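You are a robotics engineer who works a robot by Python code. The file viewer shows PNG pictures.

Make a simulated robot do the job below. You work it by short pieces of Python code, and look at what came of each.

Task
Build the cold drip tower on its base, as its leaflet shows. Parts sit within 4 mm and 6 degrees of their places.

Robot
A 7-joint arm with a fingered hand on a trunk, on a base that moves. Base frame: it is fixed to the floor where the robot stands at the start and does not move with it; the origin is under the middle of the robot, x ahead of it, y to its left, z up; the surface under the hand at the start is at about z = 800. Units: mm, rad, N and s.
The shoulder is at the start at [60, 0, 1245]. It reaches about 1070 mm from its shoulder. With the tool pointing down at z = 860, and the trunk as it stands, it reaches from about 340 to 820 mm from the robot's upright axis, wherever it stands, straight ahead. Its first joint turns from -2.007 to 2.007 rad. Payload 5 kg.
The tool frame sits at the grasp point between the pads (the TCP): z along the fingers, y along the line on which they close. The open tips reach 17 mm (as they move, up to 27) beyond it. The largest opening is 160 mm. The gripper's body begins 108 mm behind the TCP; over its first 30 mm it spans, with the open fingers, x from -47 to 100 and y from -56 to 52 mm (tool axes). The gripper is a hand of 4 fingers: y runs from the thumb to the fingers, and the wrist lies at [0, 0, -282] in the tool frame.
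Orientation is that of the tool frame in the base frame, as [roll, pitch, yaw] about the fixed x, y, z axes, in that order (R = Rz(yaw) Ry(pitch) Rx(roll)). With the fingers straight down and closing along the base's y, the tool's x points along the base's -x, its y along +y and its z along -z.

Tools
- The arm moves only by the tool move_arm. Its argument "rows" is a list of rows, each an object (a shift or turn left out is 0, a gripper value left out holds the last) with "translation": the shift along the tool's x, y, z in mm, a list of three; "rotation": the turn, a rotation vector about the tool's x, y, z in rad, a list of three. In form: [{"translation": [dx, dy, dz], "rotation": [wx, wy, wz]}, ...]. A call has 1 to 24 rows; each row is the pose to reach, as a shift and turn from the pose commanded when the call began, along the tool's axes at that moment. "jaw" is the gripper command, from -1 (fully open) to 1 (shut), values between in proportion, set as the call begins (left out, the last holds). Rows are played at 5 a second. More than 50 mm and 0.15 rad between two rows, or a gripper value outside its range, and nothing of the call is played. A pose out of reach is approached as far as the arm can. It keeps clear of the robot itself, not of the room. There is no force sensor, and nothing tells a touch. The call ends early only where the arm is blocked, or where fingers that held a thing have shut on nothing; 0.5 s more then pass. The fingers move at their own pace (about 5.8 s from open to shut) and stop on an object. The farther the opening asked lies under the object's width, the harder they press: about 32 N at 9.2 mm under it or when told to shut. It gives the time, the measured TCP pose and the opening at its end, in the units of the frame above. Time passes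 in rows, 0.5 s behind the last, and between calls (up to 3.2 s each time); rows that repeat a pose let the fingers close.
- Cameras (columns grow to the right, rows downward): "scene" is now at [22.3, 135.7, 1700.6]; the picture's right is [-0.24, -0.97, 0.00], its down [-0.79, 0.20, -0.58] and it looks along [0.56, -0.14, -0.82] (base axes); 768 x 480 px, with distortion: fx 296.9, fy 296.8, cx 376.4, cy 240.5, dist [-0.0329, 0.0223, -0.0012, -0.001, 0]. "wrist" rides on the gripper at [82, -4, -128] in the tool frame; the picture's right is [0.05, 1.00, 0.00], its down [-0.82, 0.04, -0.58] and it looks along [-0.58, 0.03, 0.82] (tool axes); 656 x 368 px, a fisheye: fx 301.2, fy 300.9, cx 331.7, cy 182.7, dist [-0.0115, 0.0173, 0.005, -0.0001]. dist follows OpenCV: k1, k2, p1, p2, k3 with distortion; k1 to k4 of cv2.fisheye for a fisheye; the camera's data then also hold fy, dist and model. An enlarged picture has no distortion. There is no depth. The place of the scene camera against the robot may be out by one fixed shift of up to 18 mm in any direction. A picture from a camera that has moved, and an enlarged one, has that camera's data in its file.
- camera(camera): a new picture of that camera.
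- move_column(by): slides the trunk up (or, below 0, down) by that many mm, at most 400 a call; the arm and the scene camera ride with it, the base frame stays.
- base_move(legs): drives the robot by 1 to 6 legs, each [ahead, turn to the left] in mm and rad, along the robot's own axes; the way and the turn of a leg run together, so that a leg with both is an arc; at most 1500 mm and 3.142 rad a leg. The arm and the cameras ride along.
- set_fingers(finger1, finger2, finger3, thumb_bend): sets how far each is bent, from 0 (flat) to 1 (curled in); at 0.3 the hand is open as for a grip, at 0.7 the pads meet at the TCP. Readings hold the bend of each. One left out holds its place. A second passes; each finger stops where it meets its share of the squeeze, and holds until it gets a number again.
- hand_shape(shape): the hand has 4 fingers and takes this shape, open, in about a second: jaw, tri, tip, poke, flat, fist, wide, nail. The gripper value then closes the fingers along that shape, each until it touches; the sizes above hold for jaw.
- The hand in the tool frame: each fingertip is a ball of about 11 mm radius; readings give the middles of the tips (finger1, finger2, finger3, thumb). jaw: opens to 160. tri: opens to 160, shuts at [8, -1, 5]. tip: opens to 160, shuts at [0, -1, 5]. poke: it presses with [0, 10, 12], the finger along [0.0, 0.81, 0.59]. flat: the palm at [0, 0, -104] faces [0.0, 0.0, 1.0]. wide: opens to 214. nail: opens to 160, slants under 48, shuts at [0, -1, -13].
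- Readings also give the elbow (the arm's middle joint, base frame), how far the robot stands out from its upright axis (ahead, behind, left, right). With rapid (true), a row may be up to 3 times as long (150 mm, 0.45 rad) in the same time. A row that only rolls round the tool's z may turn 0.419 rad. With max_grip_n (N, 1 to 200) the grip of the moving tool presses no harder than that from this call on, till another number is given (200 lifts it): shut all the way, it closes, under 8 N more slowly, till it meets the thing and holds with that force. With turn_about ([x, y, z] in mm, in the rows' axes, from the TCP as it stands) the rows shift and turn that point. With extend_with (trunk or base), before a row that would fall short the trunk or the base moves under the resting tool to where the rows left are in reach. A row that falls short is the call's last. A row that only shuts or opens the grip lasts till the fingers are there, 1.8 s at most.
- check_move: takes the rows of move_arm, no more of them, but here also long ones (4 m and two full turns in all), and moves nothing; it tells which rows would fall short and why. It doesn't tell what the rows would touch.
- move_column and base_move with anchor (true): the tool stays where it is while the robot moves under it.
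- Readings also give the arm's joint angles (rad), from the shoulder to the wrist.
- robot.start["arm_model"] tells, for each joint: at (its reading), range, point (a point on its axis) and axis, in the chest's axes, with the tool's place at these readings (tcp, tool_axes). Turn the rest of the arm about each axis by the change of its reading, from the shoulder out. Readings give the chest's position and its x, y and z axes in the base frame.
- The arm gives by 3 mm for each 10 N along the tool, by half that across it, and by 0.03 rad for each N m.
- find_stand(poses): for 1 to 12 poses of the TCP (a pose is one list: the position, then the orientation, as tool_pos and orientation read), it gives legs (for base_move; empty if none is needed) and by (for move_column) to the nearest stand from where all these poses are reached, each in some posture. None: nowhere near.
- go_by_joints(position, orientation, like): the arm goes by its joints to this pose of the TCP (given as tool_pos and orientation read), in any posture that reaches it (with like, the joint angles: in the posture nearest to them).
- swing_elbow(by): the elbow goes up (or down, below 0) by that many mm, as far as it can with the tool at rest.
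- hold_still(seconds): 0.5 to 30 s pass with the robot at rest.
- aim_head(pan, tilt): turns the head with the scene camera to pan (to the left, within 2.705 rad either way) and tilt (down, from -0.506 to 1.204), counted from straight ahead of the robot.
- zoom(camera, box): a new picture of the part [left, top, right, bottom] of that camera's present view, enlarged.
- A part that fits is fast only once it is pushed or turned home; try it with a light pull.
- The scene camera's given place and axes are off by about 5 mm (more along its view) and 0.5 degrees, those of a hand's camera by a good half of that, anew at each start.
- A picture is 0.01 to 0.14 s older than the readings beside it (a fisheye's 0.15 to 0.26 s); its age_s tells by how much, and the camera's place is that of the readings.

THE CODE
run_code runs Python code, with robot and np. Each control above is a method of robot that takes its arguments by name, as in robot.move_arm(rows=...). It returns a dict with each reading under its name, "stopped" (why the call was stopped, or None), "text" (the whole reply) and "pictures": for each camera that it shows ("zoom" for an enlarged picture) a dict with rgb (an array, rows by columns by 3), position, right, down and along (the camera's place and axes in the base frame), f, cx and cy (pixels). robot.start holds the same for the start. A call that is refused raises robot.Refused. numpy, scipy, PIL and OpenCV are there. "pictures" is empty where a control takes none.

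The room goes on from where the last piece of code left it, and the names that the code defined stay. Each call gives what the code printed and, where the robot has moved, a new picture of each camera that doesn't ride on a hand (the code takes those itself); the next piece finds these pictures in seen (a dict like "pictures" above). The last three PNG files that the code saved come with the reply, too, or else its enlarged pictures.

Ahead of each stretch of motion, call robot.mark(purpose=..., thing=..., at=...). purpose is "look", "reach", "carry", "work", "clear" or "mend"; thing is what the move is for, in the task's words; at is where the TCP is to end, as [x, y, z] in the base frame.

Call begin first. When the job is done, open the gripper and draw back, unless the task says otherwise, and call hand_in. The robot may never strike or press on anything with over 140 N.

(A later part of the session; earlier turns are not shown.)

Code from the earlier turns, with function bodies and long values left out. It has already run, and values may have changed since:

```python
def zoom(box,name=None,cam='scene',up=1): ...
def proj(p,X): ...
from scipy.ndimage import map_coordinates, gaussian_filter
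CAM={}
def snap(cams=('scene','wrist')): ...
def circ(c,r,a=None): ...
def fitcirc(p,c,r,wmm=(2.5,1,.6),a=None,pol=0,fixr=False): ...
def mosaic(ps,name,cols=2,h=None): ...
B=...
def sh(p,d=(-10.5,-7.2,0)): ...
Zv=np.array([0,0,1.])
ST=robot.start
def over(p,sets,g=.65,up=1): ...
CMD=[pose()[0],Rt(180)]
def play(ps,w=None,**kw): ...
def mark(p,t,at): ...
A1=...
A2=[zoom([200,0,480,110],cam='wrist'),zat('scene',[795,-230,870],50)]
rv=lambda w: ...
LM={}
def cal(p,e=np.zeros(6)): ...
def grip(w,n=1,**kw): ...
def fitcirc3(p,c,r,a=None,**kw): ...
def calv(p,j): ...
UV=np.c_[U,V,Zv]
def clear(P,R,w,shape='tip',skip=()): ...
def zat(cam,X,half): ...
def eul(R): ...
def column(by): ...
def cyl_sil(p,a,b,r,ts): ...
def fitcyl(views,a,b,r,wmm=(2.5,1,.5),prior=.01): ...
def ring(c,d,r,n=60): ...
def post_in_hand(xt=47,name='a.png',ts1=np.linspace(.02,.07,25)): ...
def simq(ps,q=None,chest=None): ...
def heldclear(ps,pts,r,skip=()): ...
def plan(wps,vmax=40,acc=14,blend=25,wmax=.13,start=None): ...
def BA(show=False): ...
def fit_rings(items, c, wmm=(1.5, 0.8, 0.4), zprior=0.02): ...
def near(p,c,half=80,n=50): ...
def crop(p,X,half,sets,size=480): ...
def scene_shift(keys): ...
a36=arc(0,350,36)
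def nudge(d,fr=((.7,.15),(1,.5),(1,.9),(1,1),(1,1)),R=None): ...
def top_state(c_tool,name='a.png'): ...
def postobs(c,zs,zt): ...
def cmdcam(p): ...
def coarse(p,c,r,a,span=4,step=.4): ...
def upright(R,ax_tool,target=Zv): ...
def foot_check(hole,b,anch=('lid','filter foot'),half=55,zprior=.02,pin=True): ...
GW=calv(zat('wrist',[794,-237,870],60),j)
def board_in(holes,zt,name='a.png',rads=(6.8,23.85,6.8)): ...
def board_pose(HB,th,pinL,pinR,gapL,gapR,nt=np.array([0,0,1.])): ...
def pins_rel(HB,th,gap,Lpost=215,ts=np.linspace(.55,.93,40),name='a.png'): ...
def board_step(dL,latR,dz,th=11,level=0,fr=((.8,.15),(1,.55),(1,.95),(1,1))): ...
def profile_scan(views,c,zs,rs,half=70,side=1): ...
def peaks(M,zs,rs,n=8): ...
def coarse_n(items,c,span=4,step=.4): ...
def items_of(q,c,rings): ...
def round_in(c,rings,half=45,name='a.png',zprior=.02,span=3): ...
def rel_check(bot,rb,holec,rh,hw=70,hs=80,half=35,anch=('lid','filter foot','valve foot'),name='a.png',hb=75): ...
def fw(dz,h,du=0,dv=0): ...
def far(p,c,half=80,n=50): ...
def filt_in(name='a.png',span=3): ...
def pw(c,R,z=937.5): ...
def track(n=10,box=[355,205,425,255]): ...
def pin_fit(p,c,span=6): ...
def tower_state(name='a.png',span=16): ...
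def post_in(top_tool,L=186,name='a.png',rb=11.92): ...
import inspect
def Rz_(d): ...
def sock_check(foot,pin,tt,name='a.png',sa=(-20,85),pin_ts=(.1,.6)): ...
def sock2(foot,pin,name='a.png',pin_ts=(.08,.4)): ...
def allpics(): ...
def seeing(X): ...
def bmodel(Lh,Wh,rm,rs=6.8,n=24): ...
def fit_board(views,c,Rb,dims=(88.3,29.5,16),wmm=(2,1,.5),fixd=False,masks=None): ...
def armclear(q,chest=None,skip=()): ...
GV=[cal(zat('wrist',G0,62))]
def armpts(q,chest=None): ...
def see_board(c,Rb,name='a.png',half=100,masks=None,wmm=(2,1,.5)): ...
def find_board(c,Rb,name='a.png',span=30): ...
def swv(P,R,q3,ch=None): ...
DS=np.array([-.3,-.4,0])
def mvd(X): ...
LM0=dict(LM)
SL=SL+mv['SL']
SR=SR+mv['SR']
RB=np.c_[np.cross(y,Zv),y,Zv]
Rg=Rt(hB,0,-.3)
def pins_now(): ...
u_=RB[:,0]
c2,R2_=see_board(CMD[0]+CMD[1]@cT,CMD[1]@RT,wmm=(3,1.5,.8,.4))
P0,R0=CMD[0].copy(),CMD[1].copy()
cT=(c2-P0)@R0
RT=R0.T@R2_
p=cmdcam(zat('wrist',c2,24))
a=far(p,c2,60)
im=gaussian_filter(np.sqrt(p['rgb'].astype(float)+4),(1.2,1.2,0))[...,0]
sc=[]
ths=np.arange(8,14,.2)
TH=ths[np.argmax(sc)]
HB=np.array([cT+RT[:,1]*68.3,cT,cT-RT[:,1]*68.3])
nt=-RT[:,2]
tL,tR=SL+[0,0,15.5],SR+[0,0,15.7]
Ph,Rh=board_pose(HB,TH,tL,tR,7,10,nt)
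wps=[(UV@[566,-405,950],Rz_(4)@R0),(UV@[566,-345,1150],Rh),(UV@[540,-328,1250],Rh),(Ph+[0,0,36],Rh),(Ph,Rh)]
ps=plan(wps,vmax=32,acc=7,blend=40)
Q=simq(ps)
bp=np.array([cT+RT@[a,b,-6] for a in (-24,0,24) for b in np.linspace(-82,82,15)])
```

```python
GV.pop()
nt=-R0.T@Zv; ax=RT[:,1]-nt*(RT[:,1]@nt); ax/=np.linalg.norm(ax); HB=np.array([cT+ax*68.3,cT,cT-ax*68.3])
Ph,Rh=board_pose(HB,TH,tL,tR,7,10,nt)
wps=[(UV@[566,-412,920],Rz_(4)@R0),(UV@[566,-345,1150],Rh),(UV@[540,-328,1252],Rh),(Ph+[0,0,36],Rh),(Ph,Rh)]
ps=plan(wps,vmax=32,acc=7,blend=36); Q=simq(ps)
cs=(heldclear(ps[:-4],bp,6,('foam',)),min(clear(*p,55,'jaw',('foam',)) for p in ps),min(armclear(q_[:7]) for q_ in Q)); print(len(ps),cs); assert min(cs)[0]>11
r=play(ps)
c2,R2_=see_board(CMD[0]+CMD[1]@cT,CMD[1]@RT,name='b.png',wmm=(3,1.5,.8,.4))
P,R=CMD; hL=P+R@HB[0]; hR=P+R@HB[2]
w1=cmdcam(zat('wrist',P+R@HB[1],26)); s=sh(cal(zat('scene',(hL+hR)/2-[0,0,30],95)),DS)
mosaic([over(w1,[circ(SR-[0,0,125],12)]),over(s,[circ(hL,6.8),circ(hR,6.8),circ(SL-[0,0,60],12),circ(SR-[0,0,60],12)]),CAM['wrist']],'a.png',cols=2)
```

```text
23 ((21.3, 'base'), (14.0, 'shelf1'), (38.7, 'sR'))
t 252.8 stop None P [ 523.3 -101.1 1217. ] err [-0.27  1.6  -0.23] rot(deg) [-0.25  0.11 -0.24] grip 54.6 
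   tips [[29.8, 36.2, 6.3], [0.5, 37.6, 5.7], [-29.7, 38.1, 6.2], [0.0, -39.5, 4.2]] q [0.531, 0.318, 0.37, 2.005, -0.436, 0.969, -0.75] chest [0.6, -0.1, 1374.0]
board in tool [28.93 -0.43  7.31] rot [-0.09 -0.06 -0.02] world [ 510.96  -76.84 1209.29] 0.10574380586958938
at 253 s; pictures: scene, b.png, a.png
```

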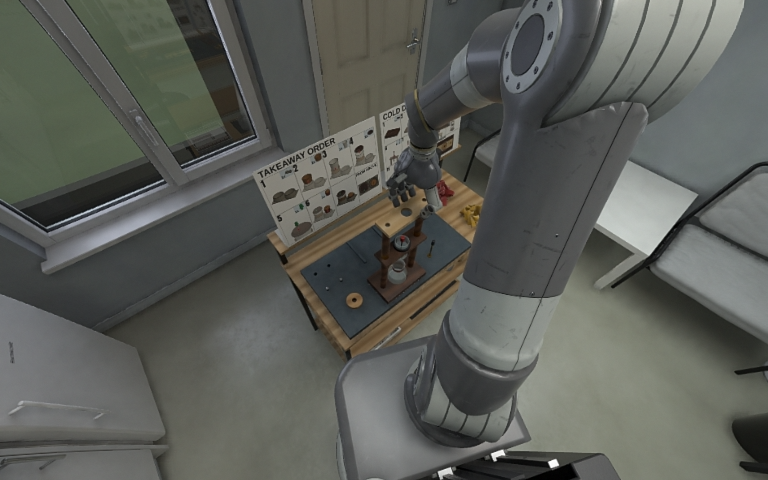

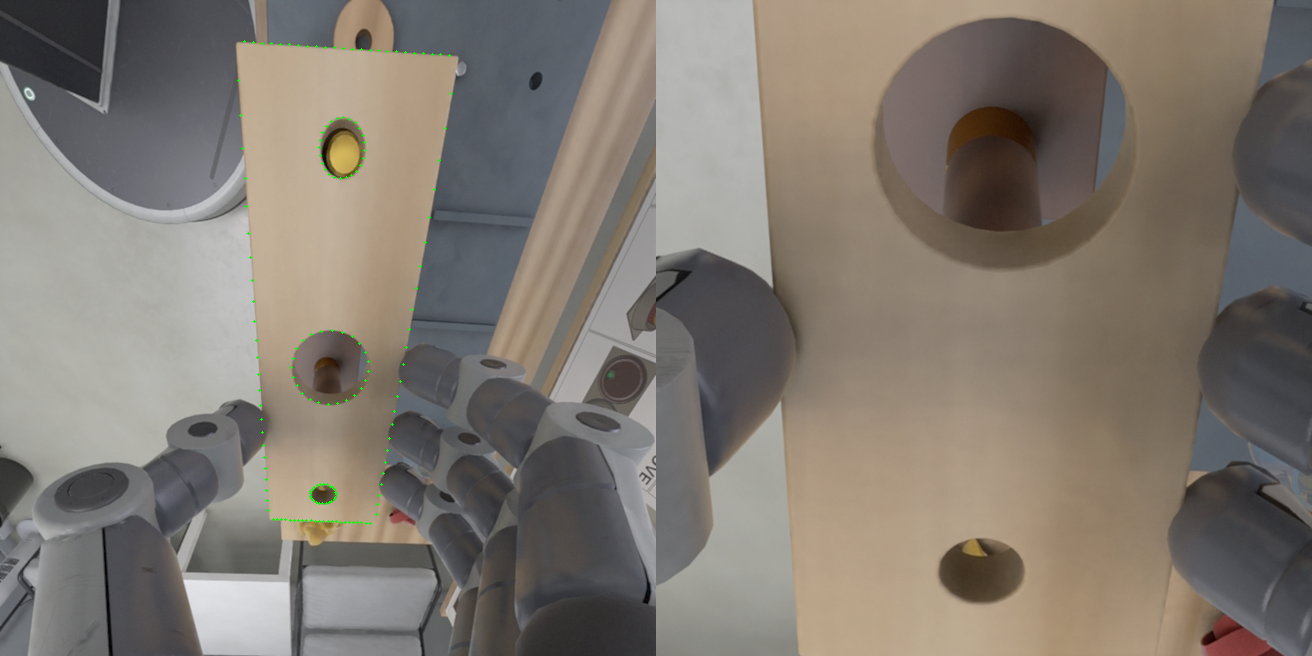

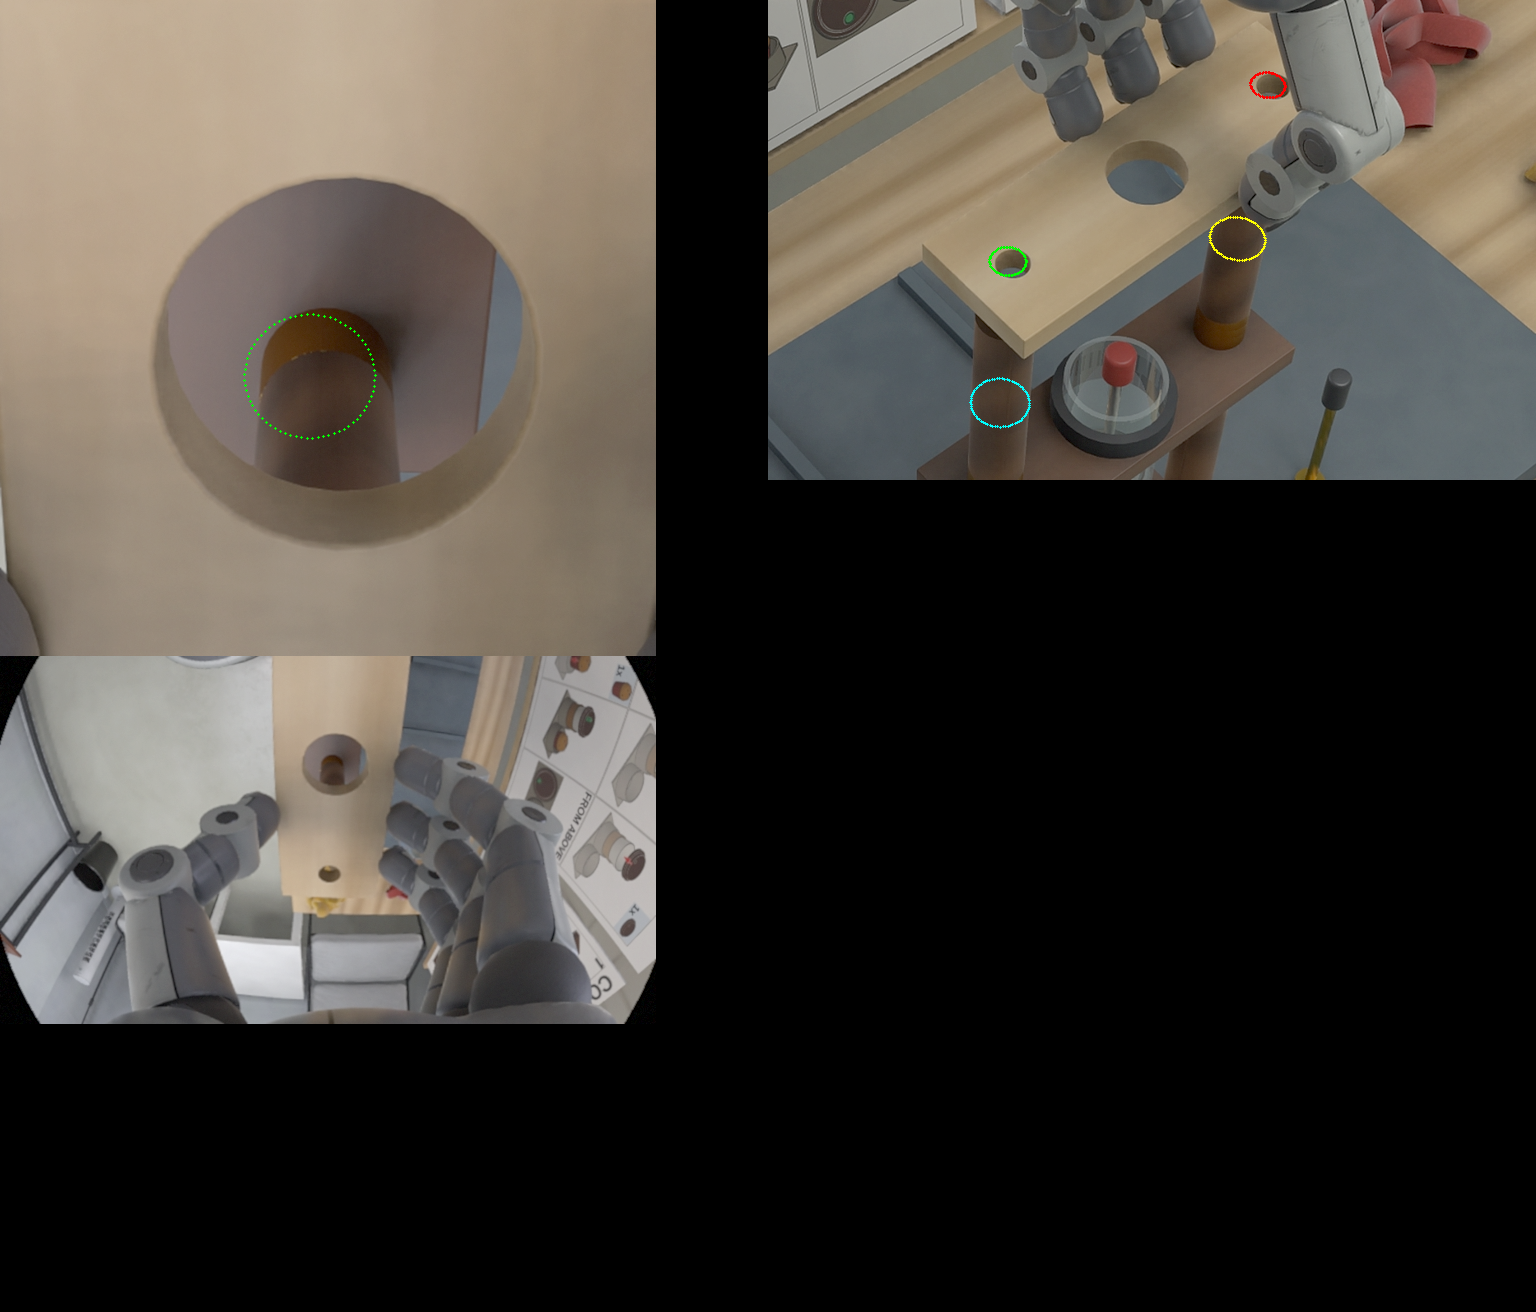

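```python
def shelf_check(name='a.png',pinvis=True):
    snap(); P,R=CMD; hL=P+R@HB[0]; hR=P+R@HB[2]; dn=R@nt*TH; ims=[]
    u0=int(proj(CAM['wrist'],hL)[0][0]); q=cmdcam(zoom([u0-75,0,u0+75,24],cam='wrist'))
    h=fitcirc(q,coarse(q,hL,6.8,a36,1.5,.2),6.8,wmm=(.4,.25))['c']
    c=np.r_[hL[:2],tL[2]]; f=fitcirc3(q,coarse(q,c,4.9,a36,2.5,.2),4.9,wmm=(.4,.2)); dL=(f['c']-(h+dn))*[1,1,0]
    print('wrist: hole fit',(h-hL)@R,'L pin - hole (tool)',dL@R[:,:2],'r',round(f['r'],2),'gap nominal',round((h+dn)[2]-tL[2],1))
    ims.append(crop(q,h,11,[circ(f['c'],f['r'],a36),circ(h,6.8,a36)],440))
    q2=cmdcam(zat('wrist',P+R@HB[1],26)); ts=np.linspace(.62,.9,20); a=np.r_[hR[:2],SR[2]]; a,b,e=fitcyl([(q2,ts)],a,a-[0,0,125],11.92,wmm=(3.5,1.2,.5),prior=.001)
    n=np.cross(a-q2['position'],b-q2['position']); n/=np.linalg.norm(n); lat=lambda X:-((X-q2['position'])@n)/(R[:,1]@n)
    print('wrist: R post lateral top/mid/foot',[round(lat(np.r_[(hR+dn)[:2],z]),2) for z in (tR[2],SR[2]-95,SR[2]-125)])
    ims.append(crop(q2,P+R@HB[1],20,[cyl_sil(q2,a,b,11.92,ts).reshape(-1,3)],440)); out=[]
    for nm,hh,S_,t_ in (('L',hL,SL,tL),('R',hR,SR,tR)):
        s=sh(cal(zat('scene',hh,22)),DS); g=fitcirc(s,coarse(s,hh,6.8,a36,3,.25),6.8,wmm=(.6,.3),fixr=True)['c']
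        ft=S_-[0,0,125]; s2=sh(cal(zat('scene',ft,22)),DS); aa=near(s2,ft,80); k=fitcirc(s2,coarse(s2,ft,12,aa,3,.25),12,a=aa,wmm=(.6,.3),fixr=True)['c']
        d=hh-s['position']; e=d[:2]/np.linalg.norm(d[:2]); la=np.array([-e[1],e[0]]); o=(t_-(g+dn))*[1,1,0]; out.append(o)
        print('scene',nm,'pin - hole tool',o@R[:,:2],'lat %.2f rad %.2f'%(o[:2]@la,o[:2]@e),'post foot',(k-ft)@R[:,:2]); ims.append(crop(s,hh,16,[circ(g,6.8,a36)],440))
    print('scene R-L',(out[1]-out[0])@R[:,:2]); mosaic(ims,name,cols=2); return dL,(out[1]-out[0])@R[:,1]
dL,dy=shelf_check()
```

```text
wrist: hole fit [-0.09  0.04  0.  ] L pin - hole (tool) [0.58 1.4 ] r 4.91 gap nominal 7.0
wrist: R post lateral top/mid/foot [np.float64(1.69), np.float64(2.76), np.float64(3.05)]
scene L pin - hole tool [0.65 1.64] lat 1.60 rad 0.74 post foot [0.59 0.33]
scene R pin - hole tool [1.46 1.41] lat 2.00 rad -0.33 post foot [0.84 0.23]
scene R-L [ 0.81 -0.23]
at 253 s; pictures: a.png
```

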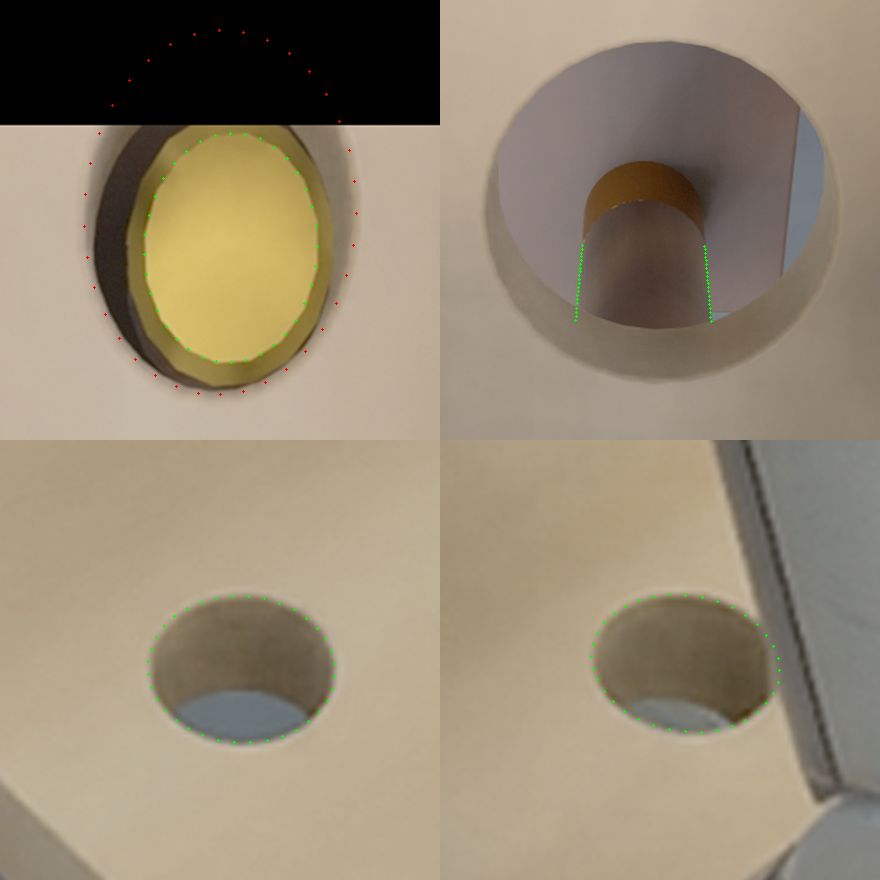

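```python
R=CMD[1]; board_step(R@[.7,1.4,0],1.8,-5,th=TH,fr=((.8,.15),(1,.55),(1,.95),(1,1),(1,1)))
src=inspect.getsource(shelf_check).replace('u0-75,0,u0+75','u0-88,0,u0+88'); exec(src)
dL,dy=shelf_check()
```

```text
yaw 0.16777680677330115 R hole moves [0.81 1.77 4.99]
t 253.9 stop None P [ 525.1 -101.2 1211.4] err [ 0.31  0.15 -0.83] rot(deg) [-0.25  0.11  0.05] grip 54.6 
   tips [[29.8, 36.2, 6.3], [0.5, 37.6, 5.7], [-29.7, 38.1, 6.2], [0.0, -39.5, 4.2]] q [0.525, 0.33, 0.37, 2.007, -0.44, 0.956, -0.745] chest [0.6, -0.2, 1374.0]
wrist: hole fit [-0.12  0.01  0.  ] L pin - hole (tool) [0.47 0.51] r 4.97 gap nominal 2.0
wrist: R post lateral top/mid/foot [np.float64(-0.21), np.float64(0.65), np.float64(0.89)]
scene L pin - hole tool [0.21 0.86] lat 0.75 rad 0.48 post foot [0.53 0.36]
scene R pin - hole tool [ 0.96 -0.53] lat 0.16 rad -1.09 post foot [0.84 0.23]
scene R-L [ 0.76 -1.39]
at 254 s; pictures: scene, a.png
```

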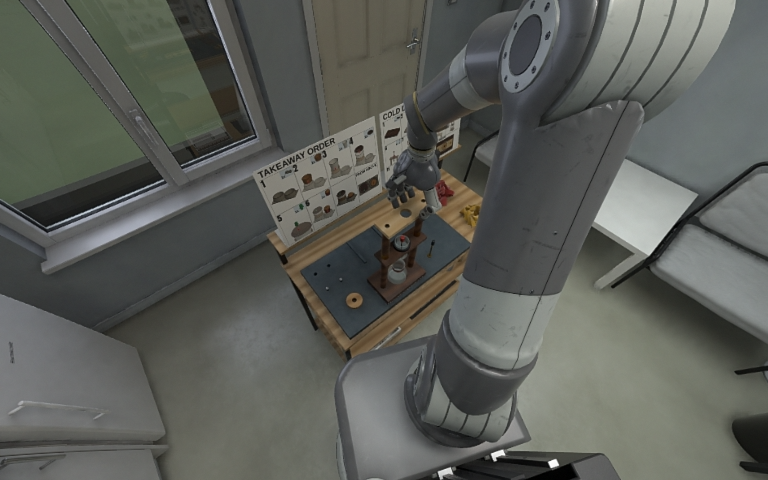

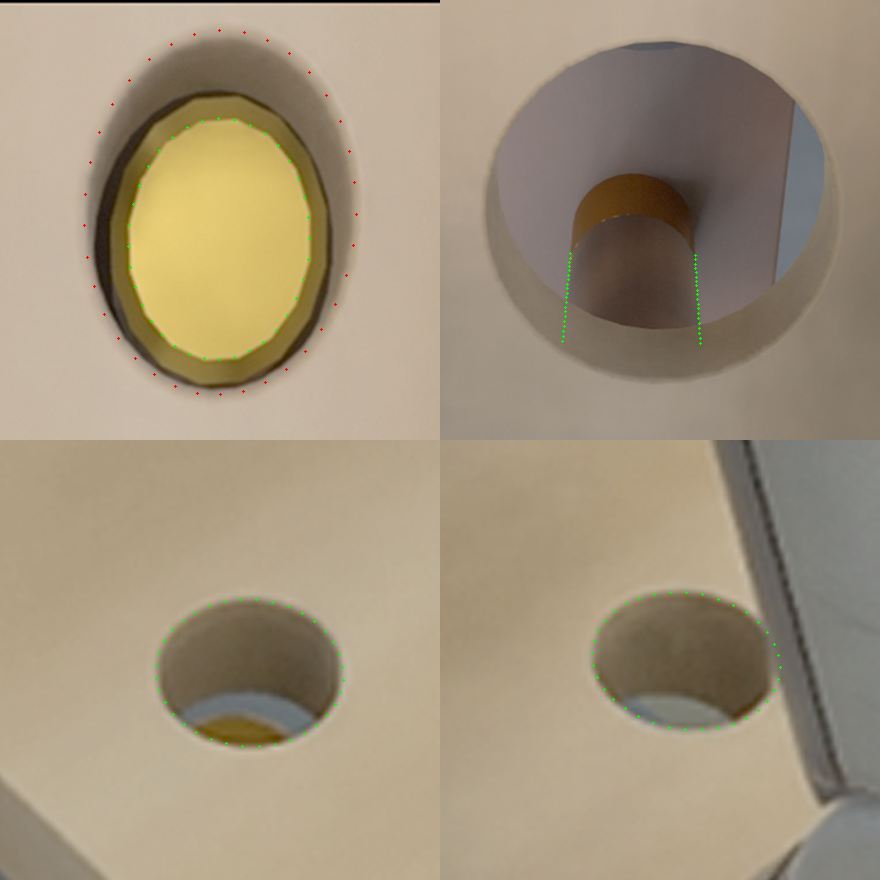

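```python
R=CMD[1]; board_step(R@[.5,.35,0],0,-7,th=TH,fr=((.8,.15),(1,.55),(1,.95),(1,1),(1,1)))
dL,dy=shelf_check(); c2,R2_=see_board(CMD[0]+CMD[1]@cT,CMD[1]@RT,name='b.png',wmm=(2,1,.5,.3))
```

```text
yaw -0.14680470592663847 R hole moves [ 0.65 -0.04  6.99]
t 255.1 stop None P [ 524.9 -102.  1204.8] err [ 0.23 -1.15 -0.43] rot(deg) [-0.25  0.11  0.2 ] grip 54.6 
   tips [[29.8, 36.2, 6.3], [0.5, 37.6, 5.7], [-29.7, 38.1, 6.2], [0.0, -39.5, 4.2]] q [0.522, 0.34, 0.367, 2.011, -0.44, 0.937, -0.735] chest [0.5, -0.2, 1374.0]
wrist: hole fit [-0.1   0.02  0.  ] L pin - hole (tool) [0.43 0.43] r 5.0 gap nominal -5.0
wrist: R post lateral top/mid/foot [np.float64(-1.49), np.float64(0.87), np.float64(1.51)]
scene L pin - hole tool [0.74 1.02] lat 1.24 rad 0.24 post foot [0.41 0.43]
scene R pin - hole tool [ 1.5  -0.52] lat 0.49 rad -1.51 post foot [0.72 0.3 ]
scene R-L [ 0.75 -1.55]
board in tool [28.91 -0.45  7.29] rot [ 0.05 -0.12 -0.02] world [ 512.04  -75.03 1197.31] 0.10728697877362617
at 255 s; pictures: scene, a.png, b.png
```

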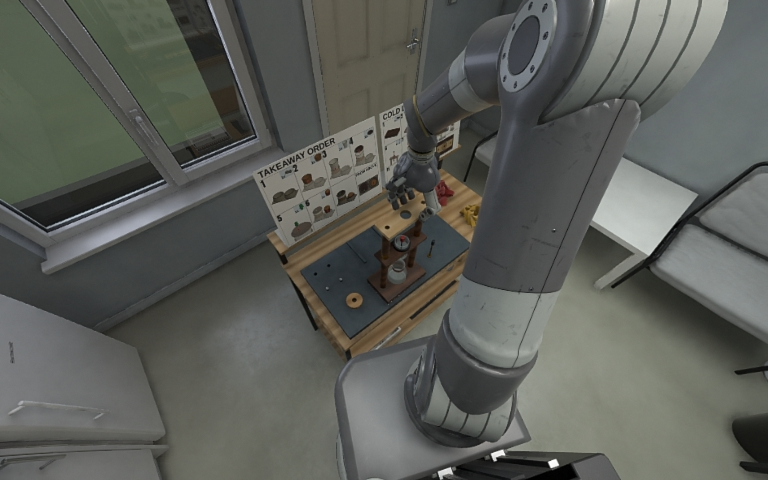

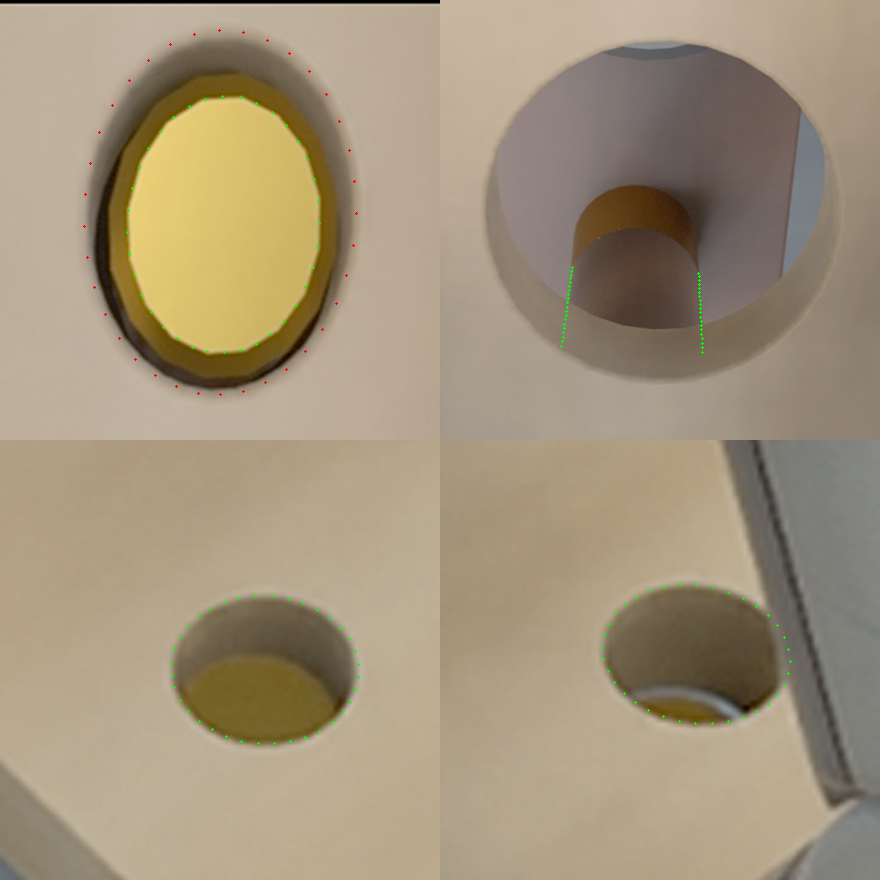

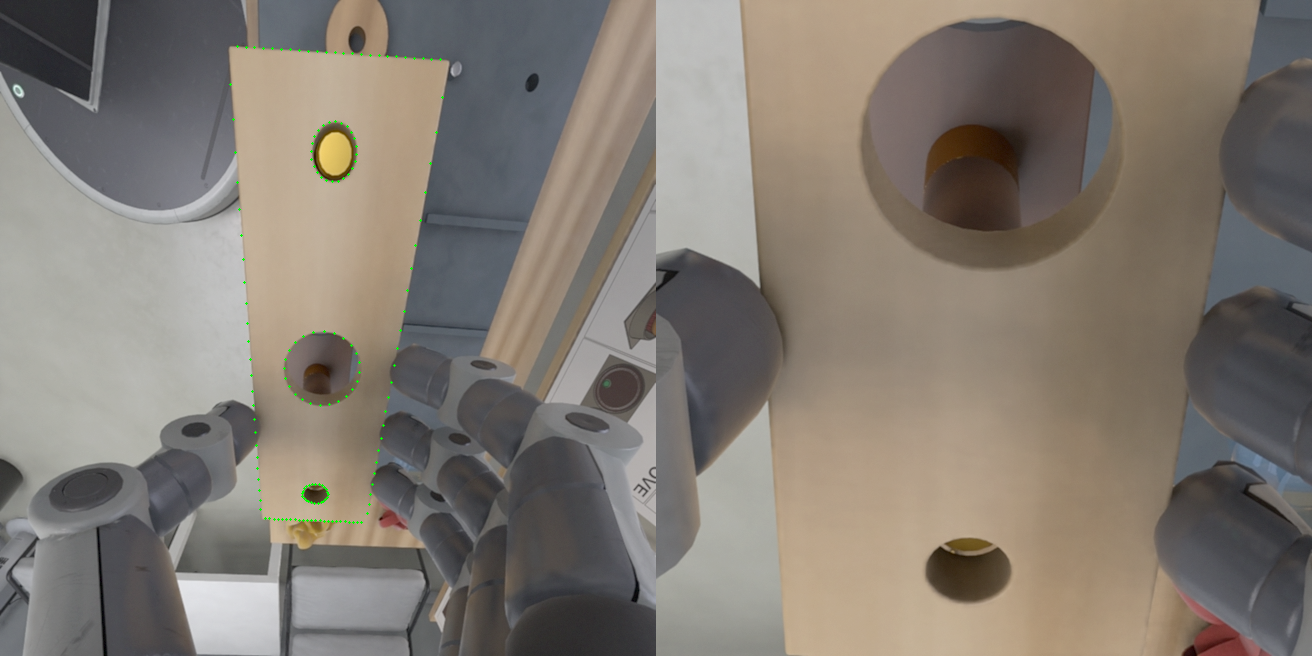

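```python
R=CMD[1]; tst=rv(R[:,1]*.02)@R; sgn=1 if (tst@(HB[2]-HB[0]))[2]<(R@(HB[2]-HB[0]))[2] else -1
board_step(R@[.4,.2,0],0,-.8,th=TH,level=sgn*3/136.6,fr=((.8,.3),(1,.7),(1,.97),(1,1)))
dL,dy=shelf_check(); c2,R2_=see_board(CMD[0]+CMD[1]@cT,CMD[1]@RT,name='b.png',wmm=(2,1,.5,.3))
P,R=CMD; print([(P+R@(h+nt*TH))[2] for h in HB],SL[2],SR[2])
```

```text
yaw -0.08388840338665055 R hole moves [ 0.45 -0.    3.79]
t 256.3 stop None P [ 525.6 -100.4 1202.4] err [0.86 0.44 0.1 ] rot(deg) [ 0.1  -0.35  0.28] grip 54.5 
   tips [[29.8, 36.2, 6.3], [0.6, 38.2, 6.3], [-29.7, 38.1, 6.2], [0.0, -39.5, 4.2]] q [0.541, 0.351, 0.372, 2.007, -0.415, 0.939, -0.764] chest [0.7, -0.2, 1374.0]
wrist: hole fit [-0.12  0.02  0.  ] L pin - hole (tool) [0.31 0.62] r 4.99 gap nominal -5.8
wrist: R post lateral top/mid/foot [np.float64(-4.69), np.float64(-0.68), np.float64(0.41)]
scene L pin - hole tool [0.36 0.49] lat 0.60 rad 0.11 post foot [0.54 0.42]
scene R pin - hole tool [ 1.04 -0.87] lat -0.07 rad -1.35 post foot [0.9  0.38]
scene R-L [ 0.68 -1.36]
board in tool [28.91 -0.43  7.31] rot [-0.04 -0.05 -0.  ] world [ 512.09  -74.84 1195.  ] 0.11078590582282374
[np.float64(1184.4930289012664), np.float64(1184.4862470784349), np.float64(1184.4794652556034)] 1174.7930288665436 1174.573897450145
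at 256 s; pictures: scene, a.png, b.png
```

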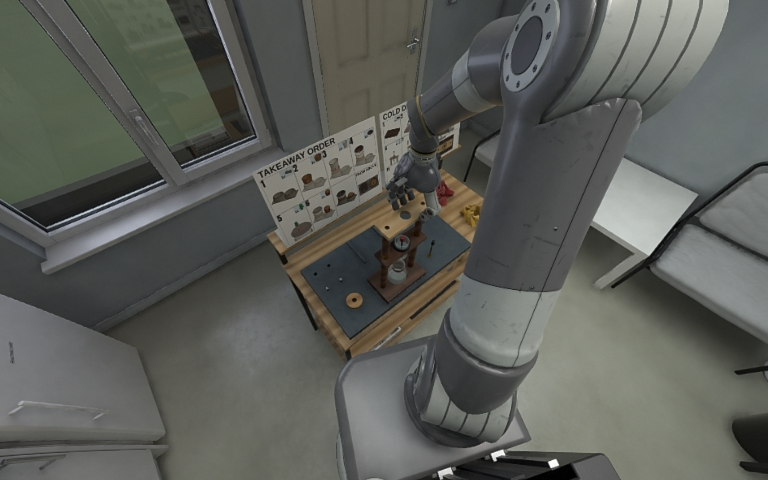

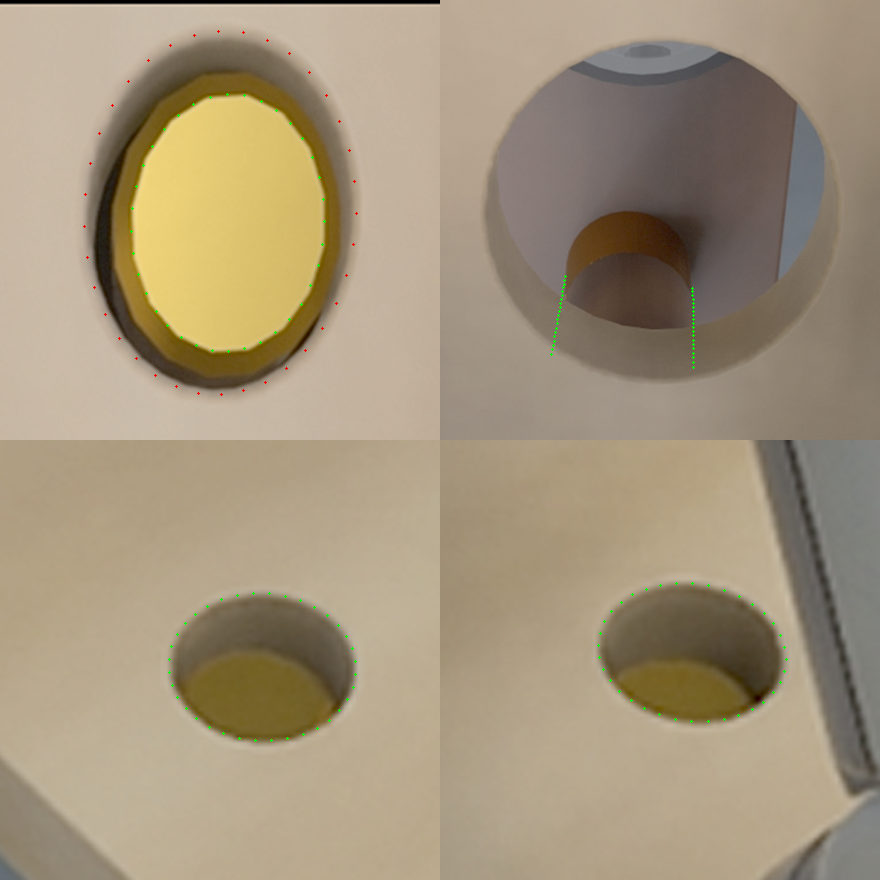

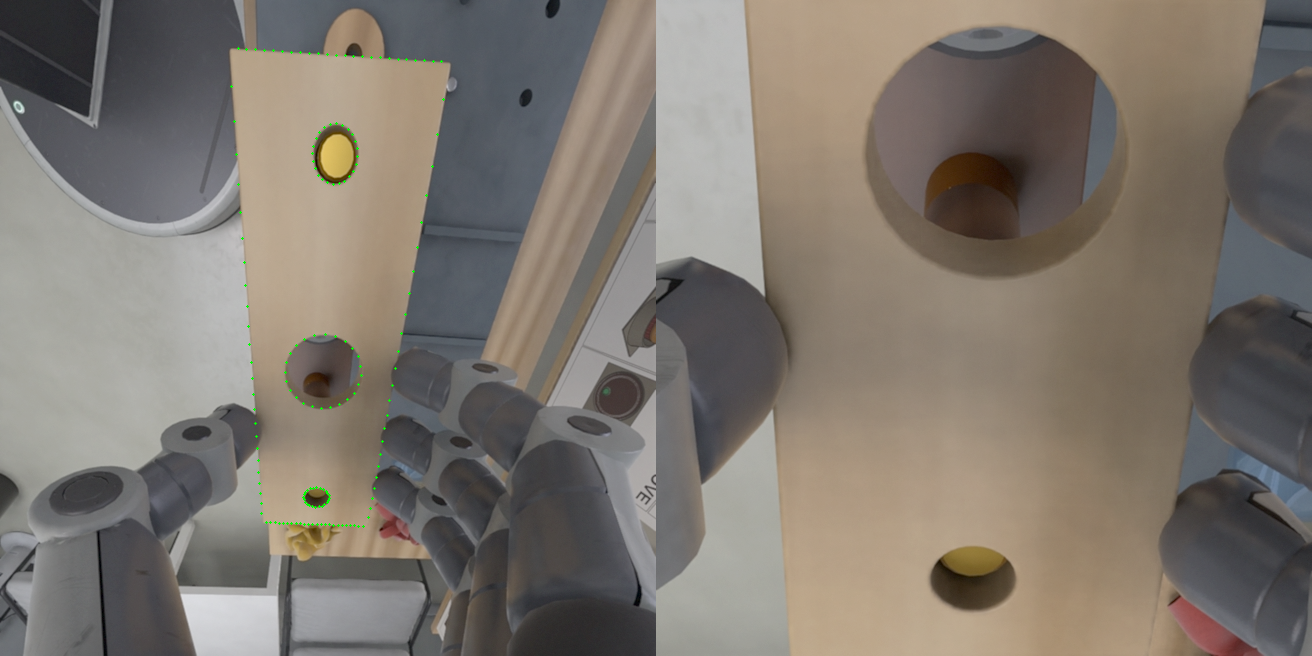

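```python
R=CMD[1]; board_step(R@[.2,.3,0],-.1,-10.2,th=TH,level=sgn*.5/136.6,fr=((.5,.25),(1,.6),(1,.85),(1,.97),(1,1),(1,1)))
c2,R2_=see_board(CMD[0]+CMD[1]@cT,CMD[1]@RT,name='b.png',wmm=(2,1,.5,.3))
P,R=CMD; ims=[]
for hh,t_ in ((P+R@HB[0],tL),(P+R@HB[2],tR)):
    s=sh(cal(zat('scene',hh,22)),DS); x=pin_fit(s,t_,3); a=near(s,hh,80); g=fitcirc(s,coarse(s,hh,6.7,a,3,.25),6.7,a=a,wmm=(.6,.3),fixr=True)['c']
    d=hh-s['position']; e=d[:2]/np.linalg.norm(d[:2]); k=np.linalg.norm(d[:2])/-d[2]; print('pin',x-t_,'hole',g-hh,'pin above top',t_[2]-hh[2]+(x-g)[:2]@e/k); ims.append(crop(s,hh,16,[circ(x,4.9,a36),circ(g,6.7,a)],440))
mosaic(ims,'a.png')
```

```text
yaw -0.1677768067733011 R hole moves [ 0.2  -0.15 10.7 ]
t 257.5 stop None P [ 524.9 -101.7 1192.5] err [ 0.2  -0.99  0.75] rot(deg) [-0.11 -0.01 -0.07] grip 55.0 
   tips [[29.8, 36.2, 6.3], [0.6, 38.2, 6.3], [-29.7, 38.1, 6.2], [0.0, -39.5, 4.2]] q [0.532, 0.372, 0.365, 2.007, -0.421, 0.923, -0.744] chest [0.5, -0.2, 1374.0]
board in tool [28.88 -0.31  6.58] rot [0.69 0.43 0.07] world [ 512.24  -74.63 1185.27] 0.10580567979342155
pin [ 0.13 -0.04  0.  ] hole [-0.39 -2.74  0.  ] pin above top 4.393723593348087
pin [-0.11  0.14  0.  ] hole [-0.24 -2.66  0.  ] pin above top 4.78065428448138
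at 258 s; pictures: scene, b.png, a.png
```

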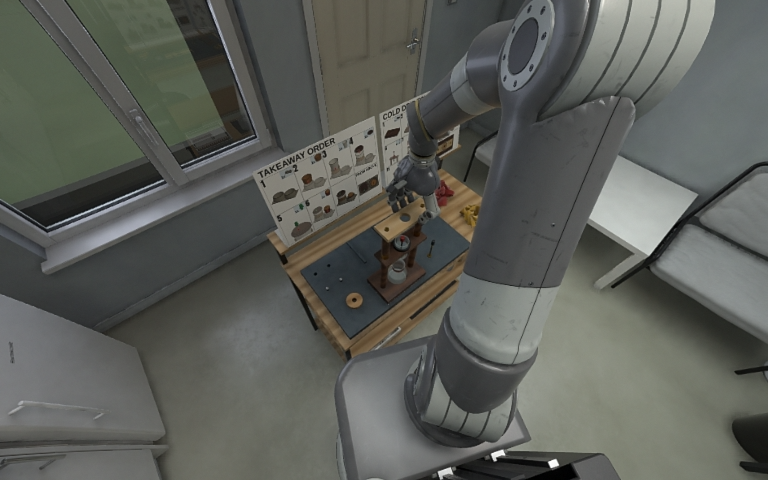

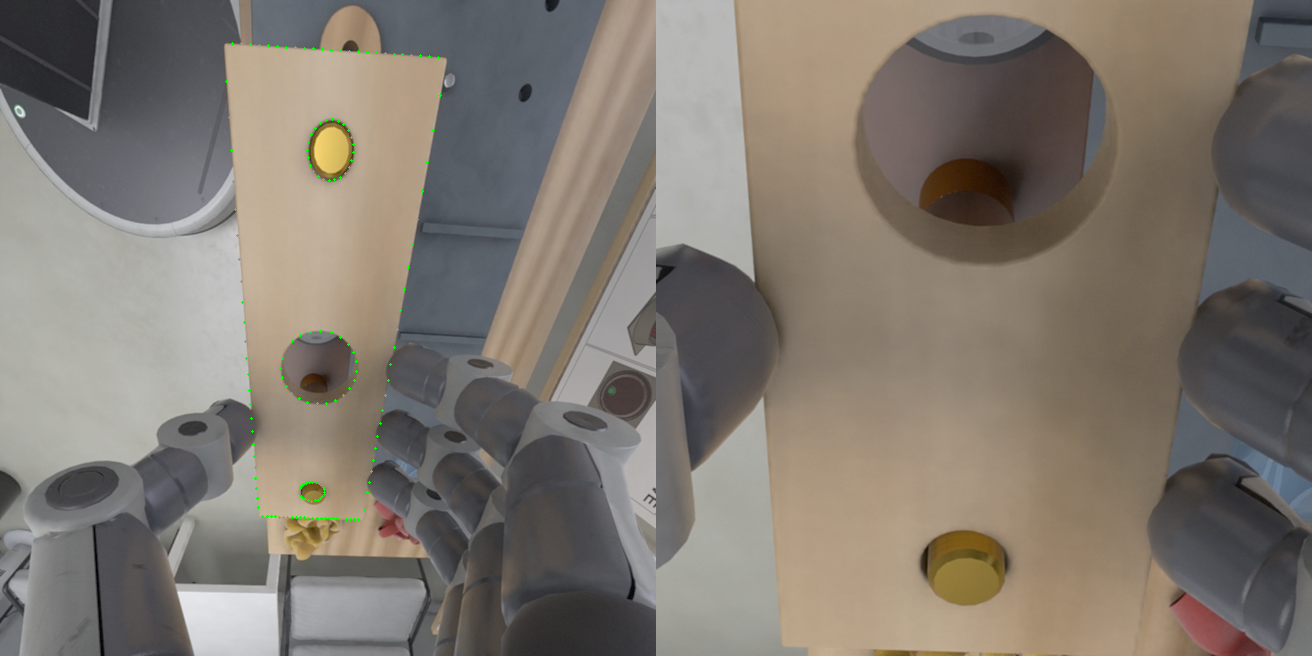

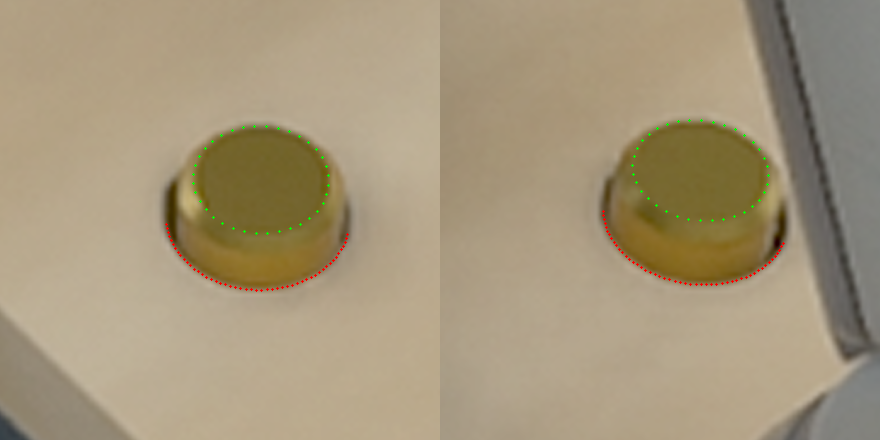

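```python
mark('clear','light shelf',CMD[0]+[0,0,30])
grip(74,n=2)
c2,R2_=see_board(CMD[0]+CMD[1]@cT,CMD[1]@RT,name='b.png',wmm=(2,1,.5,.3))
HC=(tL+tR)/2-[0,0,4.6]; s=sh(cal(zat('scene',HC,30)),DS); g=fitcirc(s,coarse(s,HC,15.8,a36,3,.25),15.8,wmm=(.6,.3)); print('middle hole',g['c'],g['r'],HC)
G0=LM['globe top']-[0,0,40]; G00=LM0['globe top']-[0,0,40]
PI=dict(allpics()); L_=seeing(G00); seenpos=set(); sel=[]
for sc,k,pos in L_:
    key=tuple(np.round(pos/20))
    if key not in seenpos: seenpos.add(key); sel.append((sc,k,pos))
print(sel)
mosaic([crop(p,G00,60,[],440) for p in [GV[0],GV[1],GW,B[3],A1[1],A2[1]]],'a.png',cols=3)
```

```text
t 258.9 stop None P [ 525.  -101.7 1192.6] err [ 0.3  -0.99  0.85] rot(deg) [-0.    0.04 -0.07] grip 73.5 
   tips [[29.6, 47.5, 5.7], [0.2, 47.3, 7.6], [-29.7, 46.9, 6.2], [0.2, -49.9, 3.7]] q [0.532, 0.372, 0.365, 2.007, -0.419, 0.925, -0.745] chest [0.5, -0.2, 1374.0]
board in tool [28.85 -0.33  6.89] rot [0.36 0.57 0.06] world [ 512.23  -74.66 1184.97] 0.10630211006709721
middle hole [ 510.98  -76.86 1185.68] 15.868635712812294 [ 511.06  -76.92 1185.68]
[(np.float64(5.37), "PI['GV[1]']", array([ 613.,   57., 1003.])), (np.float64(4.92), 'GW', array([ 571., -320., 1013.])), (np.float64(4.81), 'B[3]', array([ 471., -217., 1223.])), (np.float64(4.31), "PI['GV[0]']", array([ 607.,   54., 1318.])), (np.float64(2.78), 'A1[1]', array([ 571.,  -66., 1085.])), (np.float64(2.03), 'A[3]', array([  22.,  136., 1701.])), (np.float64(1.86), "g['p']", array([  15.,  139., 1824.])), (np.float64(1.07), 'wM', array([ 438.,   10., 1257.])), (np.float64(0.89), 'A3[2]', array([ 401., -117., 1045.])), (np.float64(0.7), 'PI[\'PI["CAM[\\\'wrist\\\']"]\']', array([ 366.,  -72., 1248.])), (np.float64(0.62), 'A6[1]', array([ 411., -109., 1150.])), (np.float64(0.62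), 'wq', array([ 411., -106., 1119.])), (np.float64(0.6), 'A5[2]', array([ 454.,  260., 1152.])), (np.float64(0.54), "CAM['wrist']", array([ 486.,  -31., 1320.])), (np.float64(0.23), "seen['scene']", array([  22.,  136., 1830.]))]
at 259 s; pictures: scene, b.png, a.png
```

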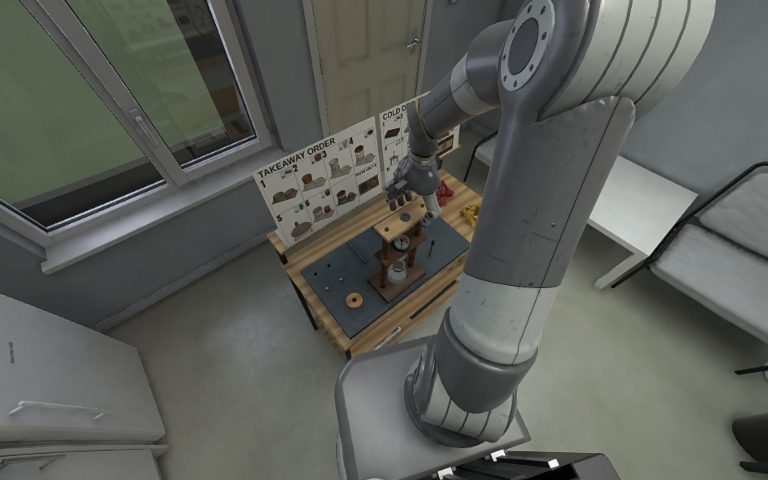

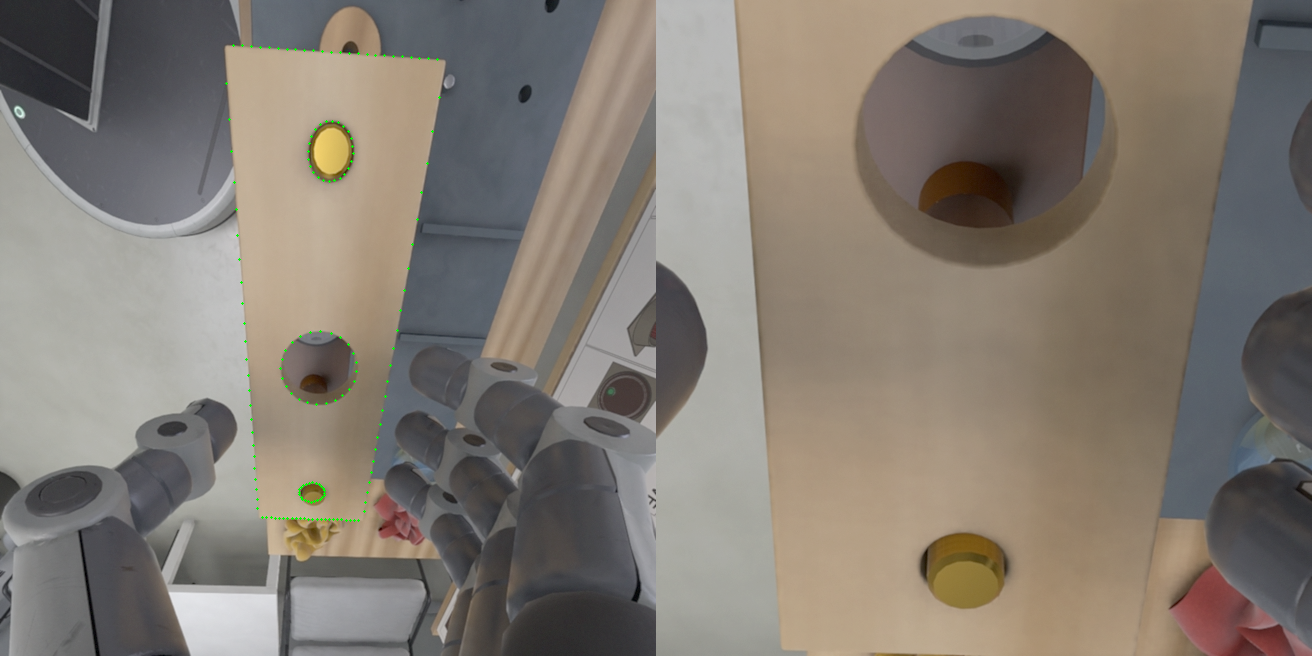

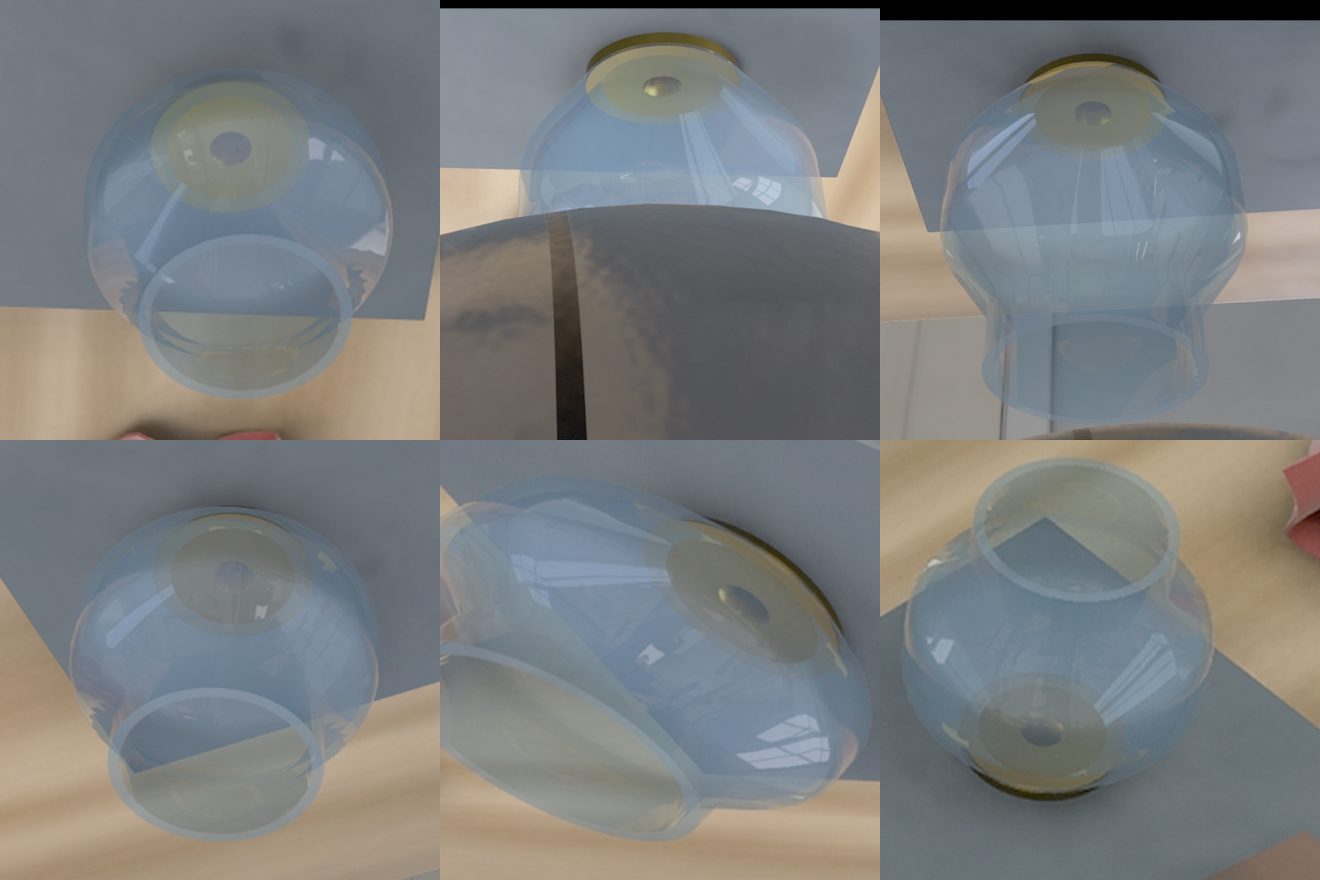

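```python
del PI
VG=[GV[0],GW,calv(B[3],1),calv(A2[1],0)]
c0=np.array(LM0['globe top'],float)
for p in VG:
    for r0 in (26.5,23.8):
        f=fitcirc(p,coarse_n([(p,0,26.5,a36),(p,0,23.8,a36)],c0,4,.4),r0,wmm=(1.2,.6,.4)); print(r0,f['c'],round(f['r'],2),end=' | ')
    print()
its=[(p,0,r_,a36) for p in VG for r_ in (26.6,23.9)]
GT0,e=fit_rings(its,coarse_n(its,c0,3,.4),wmm=(1.2,.6,.4)); print(GT0,e)
zs=np.arange(820,835,.5); rs=np.arange(4,26,.25); M=profile_scan([GV[0],GV[1],GW],GT0,zs,rs); print(peaks(M,zs,rs,10))
# outline
p=GW; prof=[(823.6,22.3),(827.5,22.3),(829,21),(840,31),(852,38),(862,40),(874,37.5),(884,31),(890,26.6),(GT0[2],26.6)]
mosaic([crop(p,GT0-[0,0,40],58,[circ([GT0[0],GT0[1],z],r_,a36) for z,r_ in prof],760) for p in (GW,VG[3])],'a.png')
```

```text
26.5 [ 798.01 -237.72  905.38] 26.01 | 23.8 [ 798.6  -236.2   905.38] 24.49 | 
26.5 [ 793.59 -239.01  905.38] 27.02 | 23.8 [ 793.61 -239.03  905.38] 24.04 | 
26.5 [ 795.51 -237.29  905.38] 26.0 | 23.8 [ 796.98 -236.5   905.38] 24.43 | 
26.5 [ 796.11 -235.65  905.38] 27.46 | 23.8 [ 796.1  -235.66  905.38] 24.39 | 
[ 796.29 -236.85  905.48] 0.22404919600067585
[(827.0, 21.75, 2.08), (829.0, 23.75, 2.07), (830.0, 25.75, 2.02), (821.0, 16.5, 1.97), (828.0, 4.75, 1.86), (829.5, 7.25, 1.76), (824.0, 22.0, 1.68), (826.0, 25.0, 1.6), (823.0, 13.0, 1.39), (824.5, 15.75, 1.29)]
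at 259 s; pictures: a.png
```

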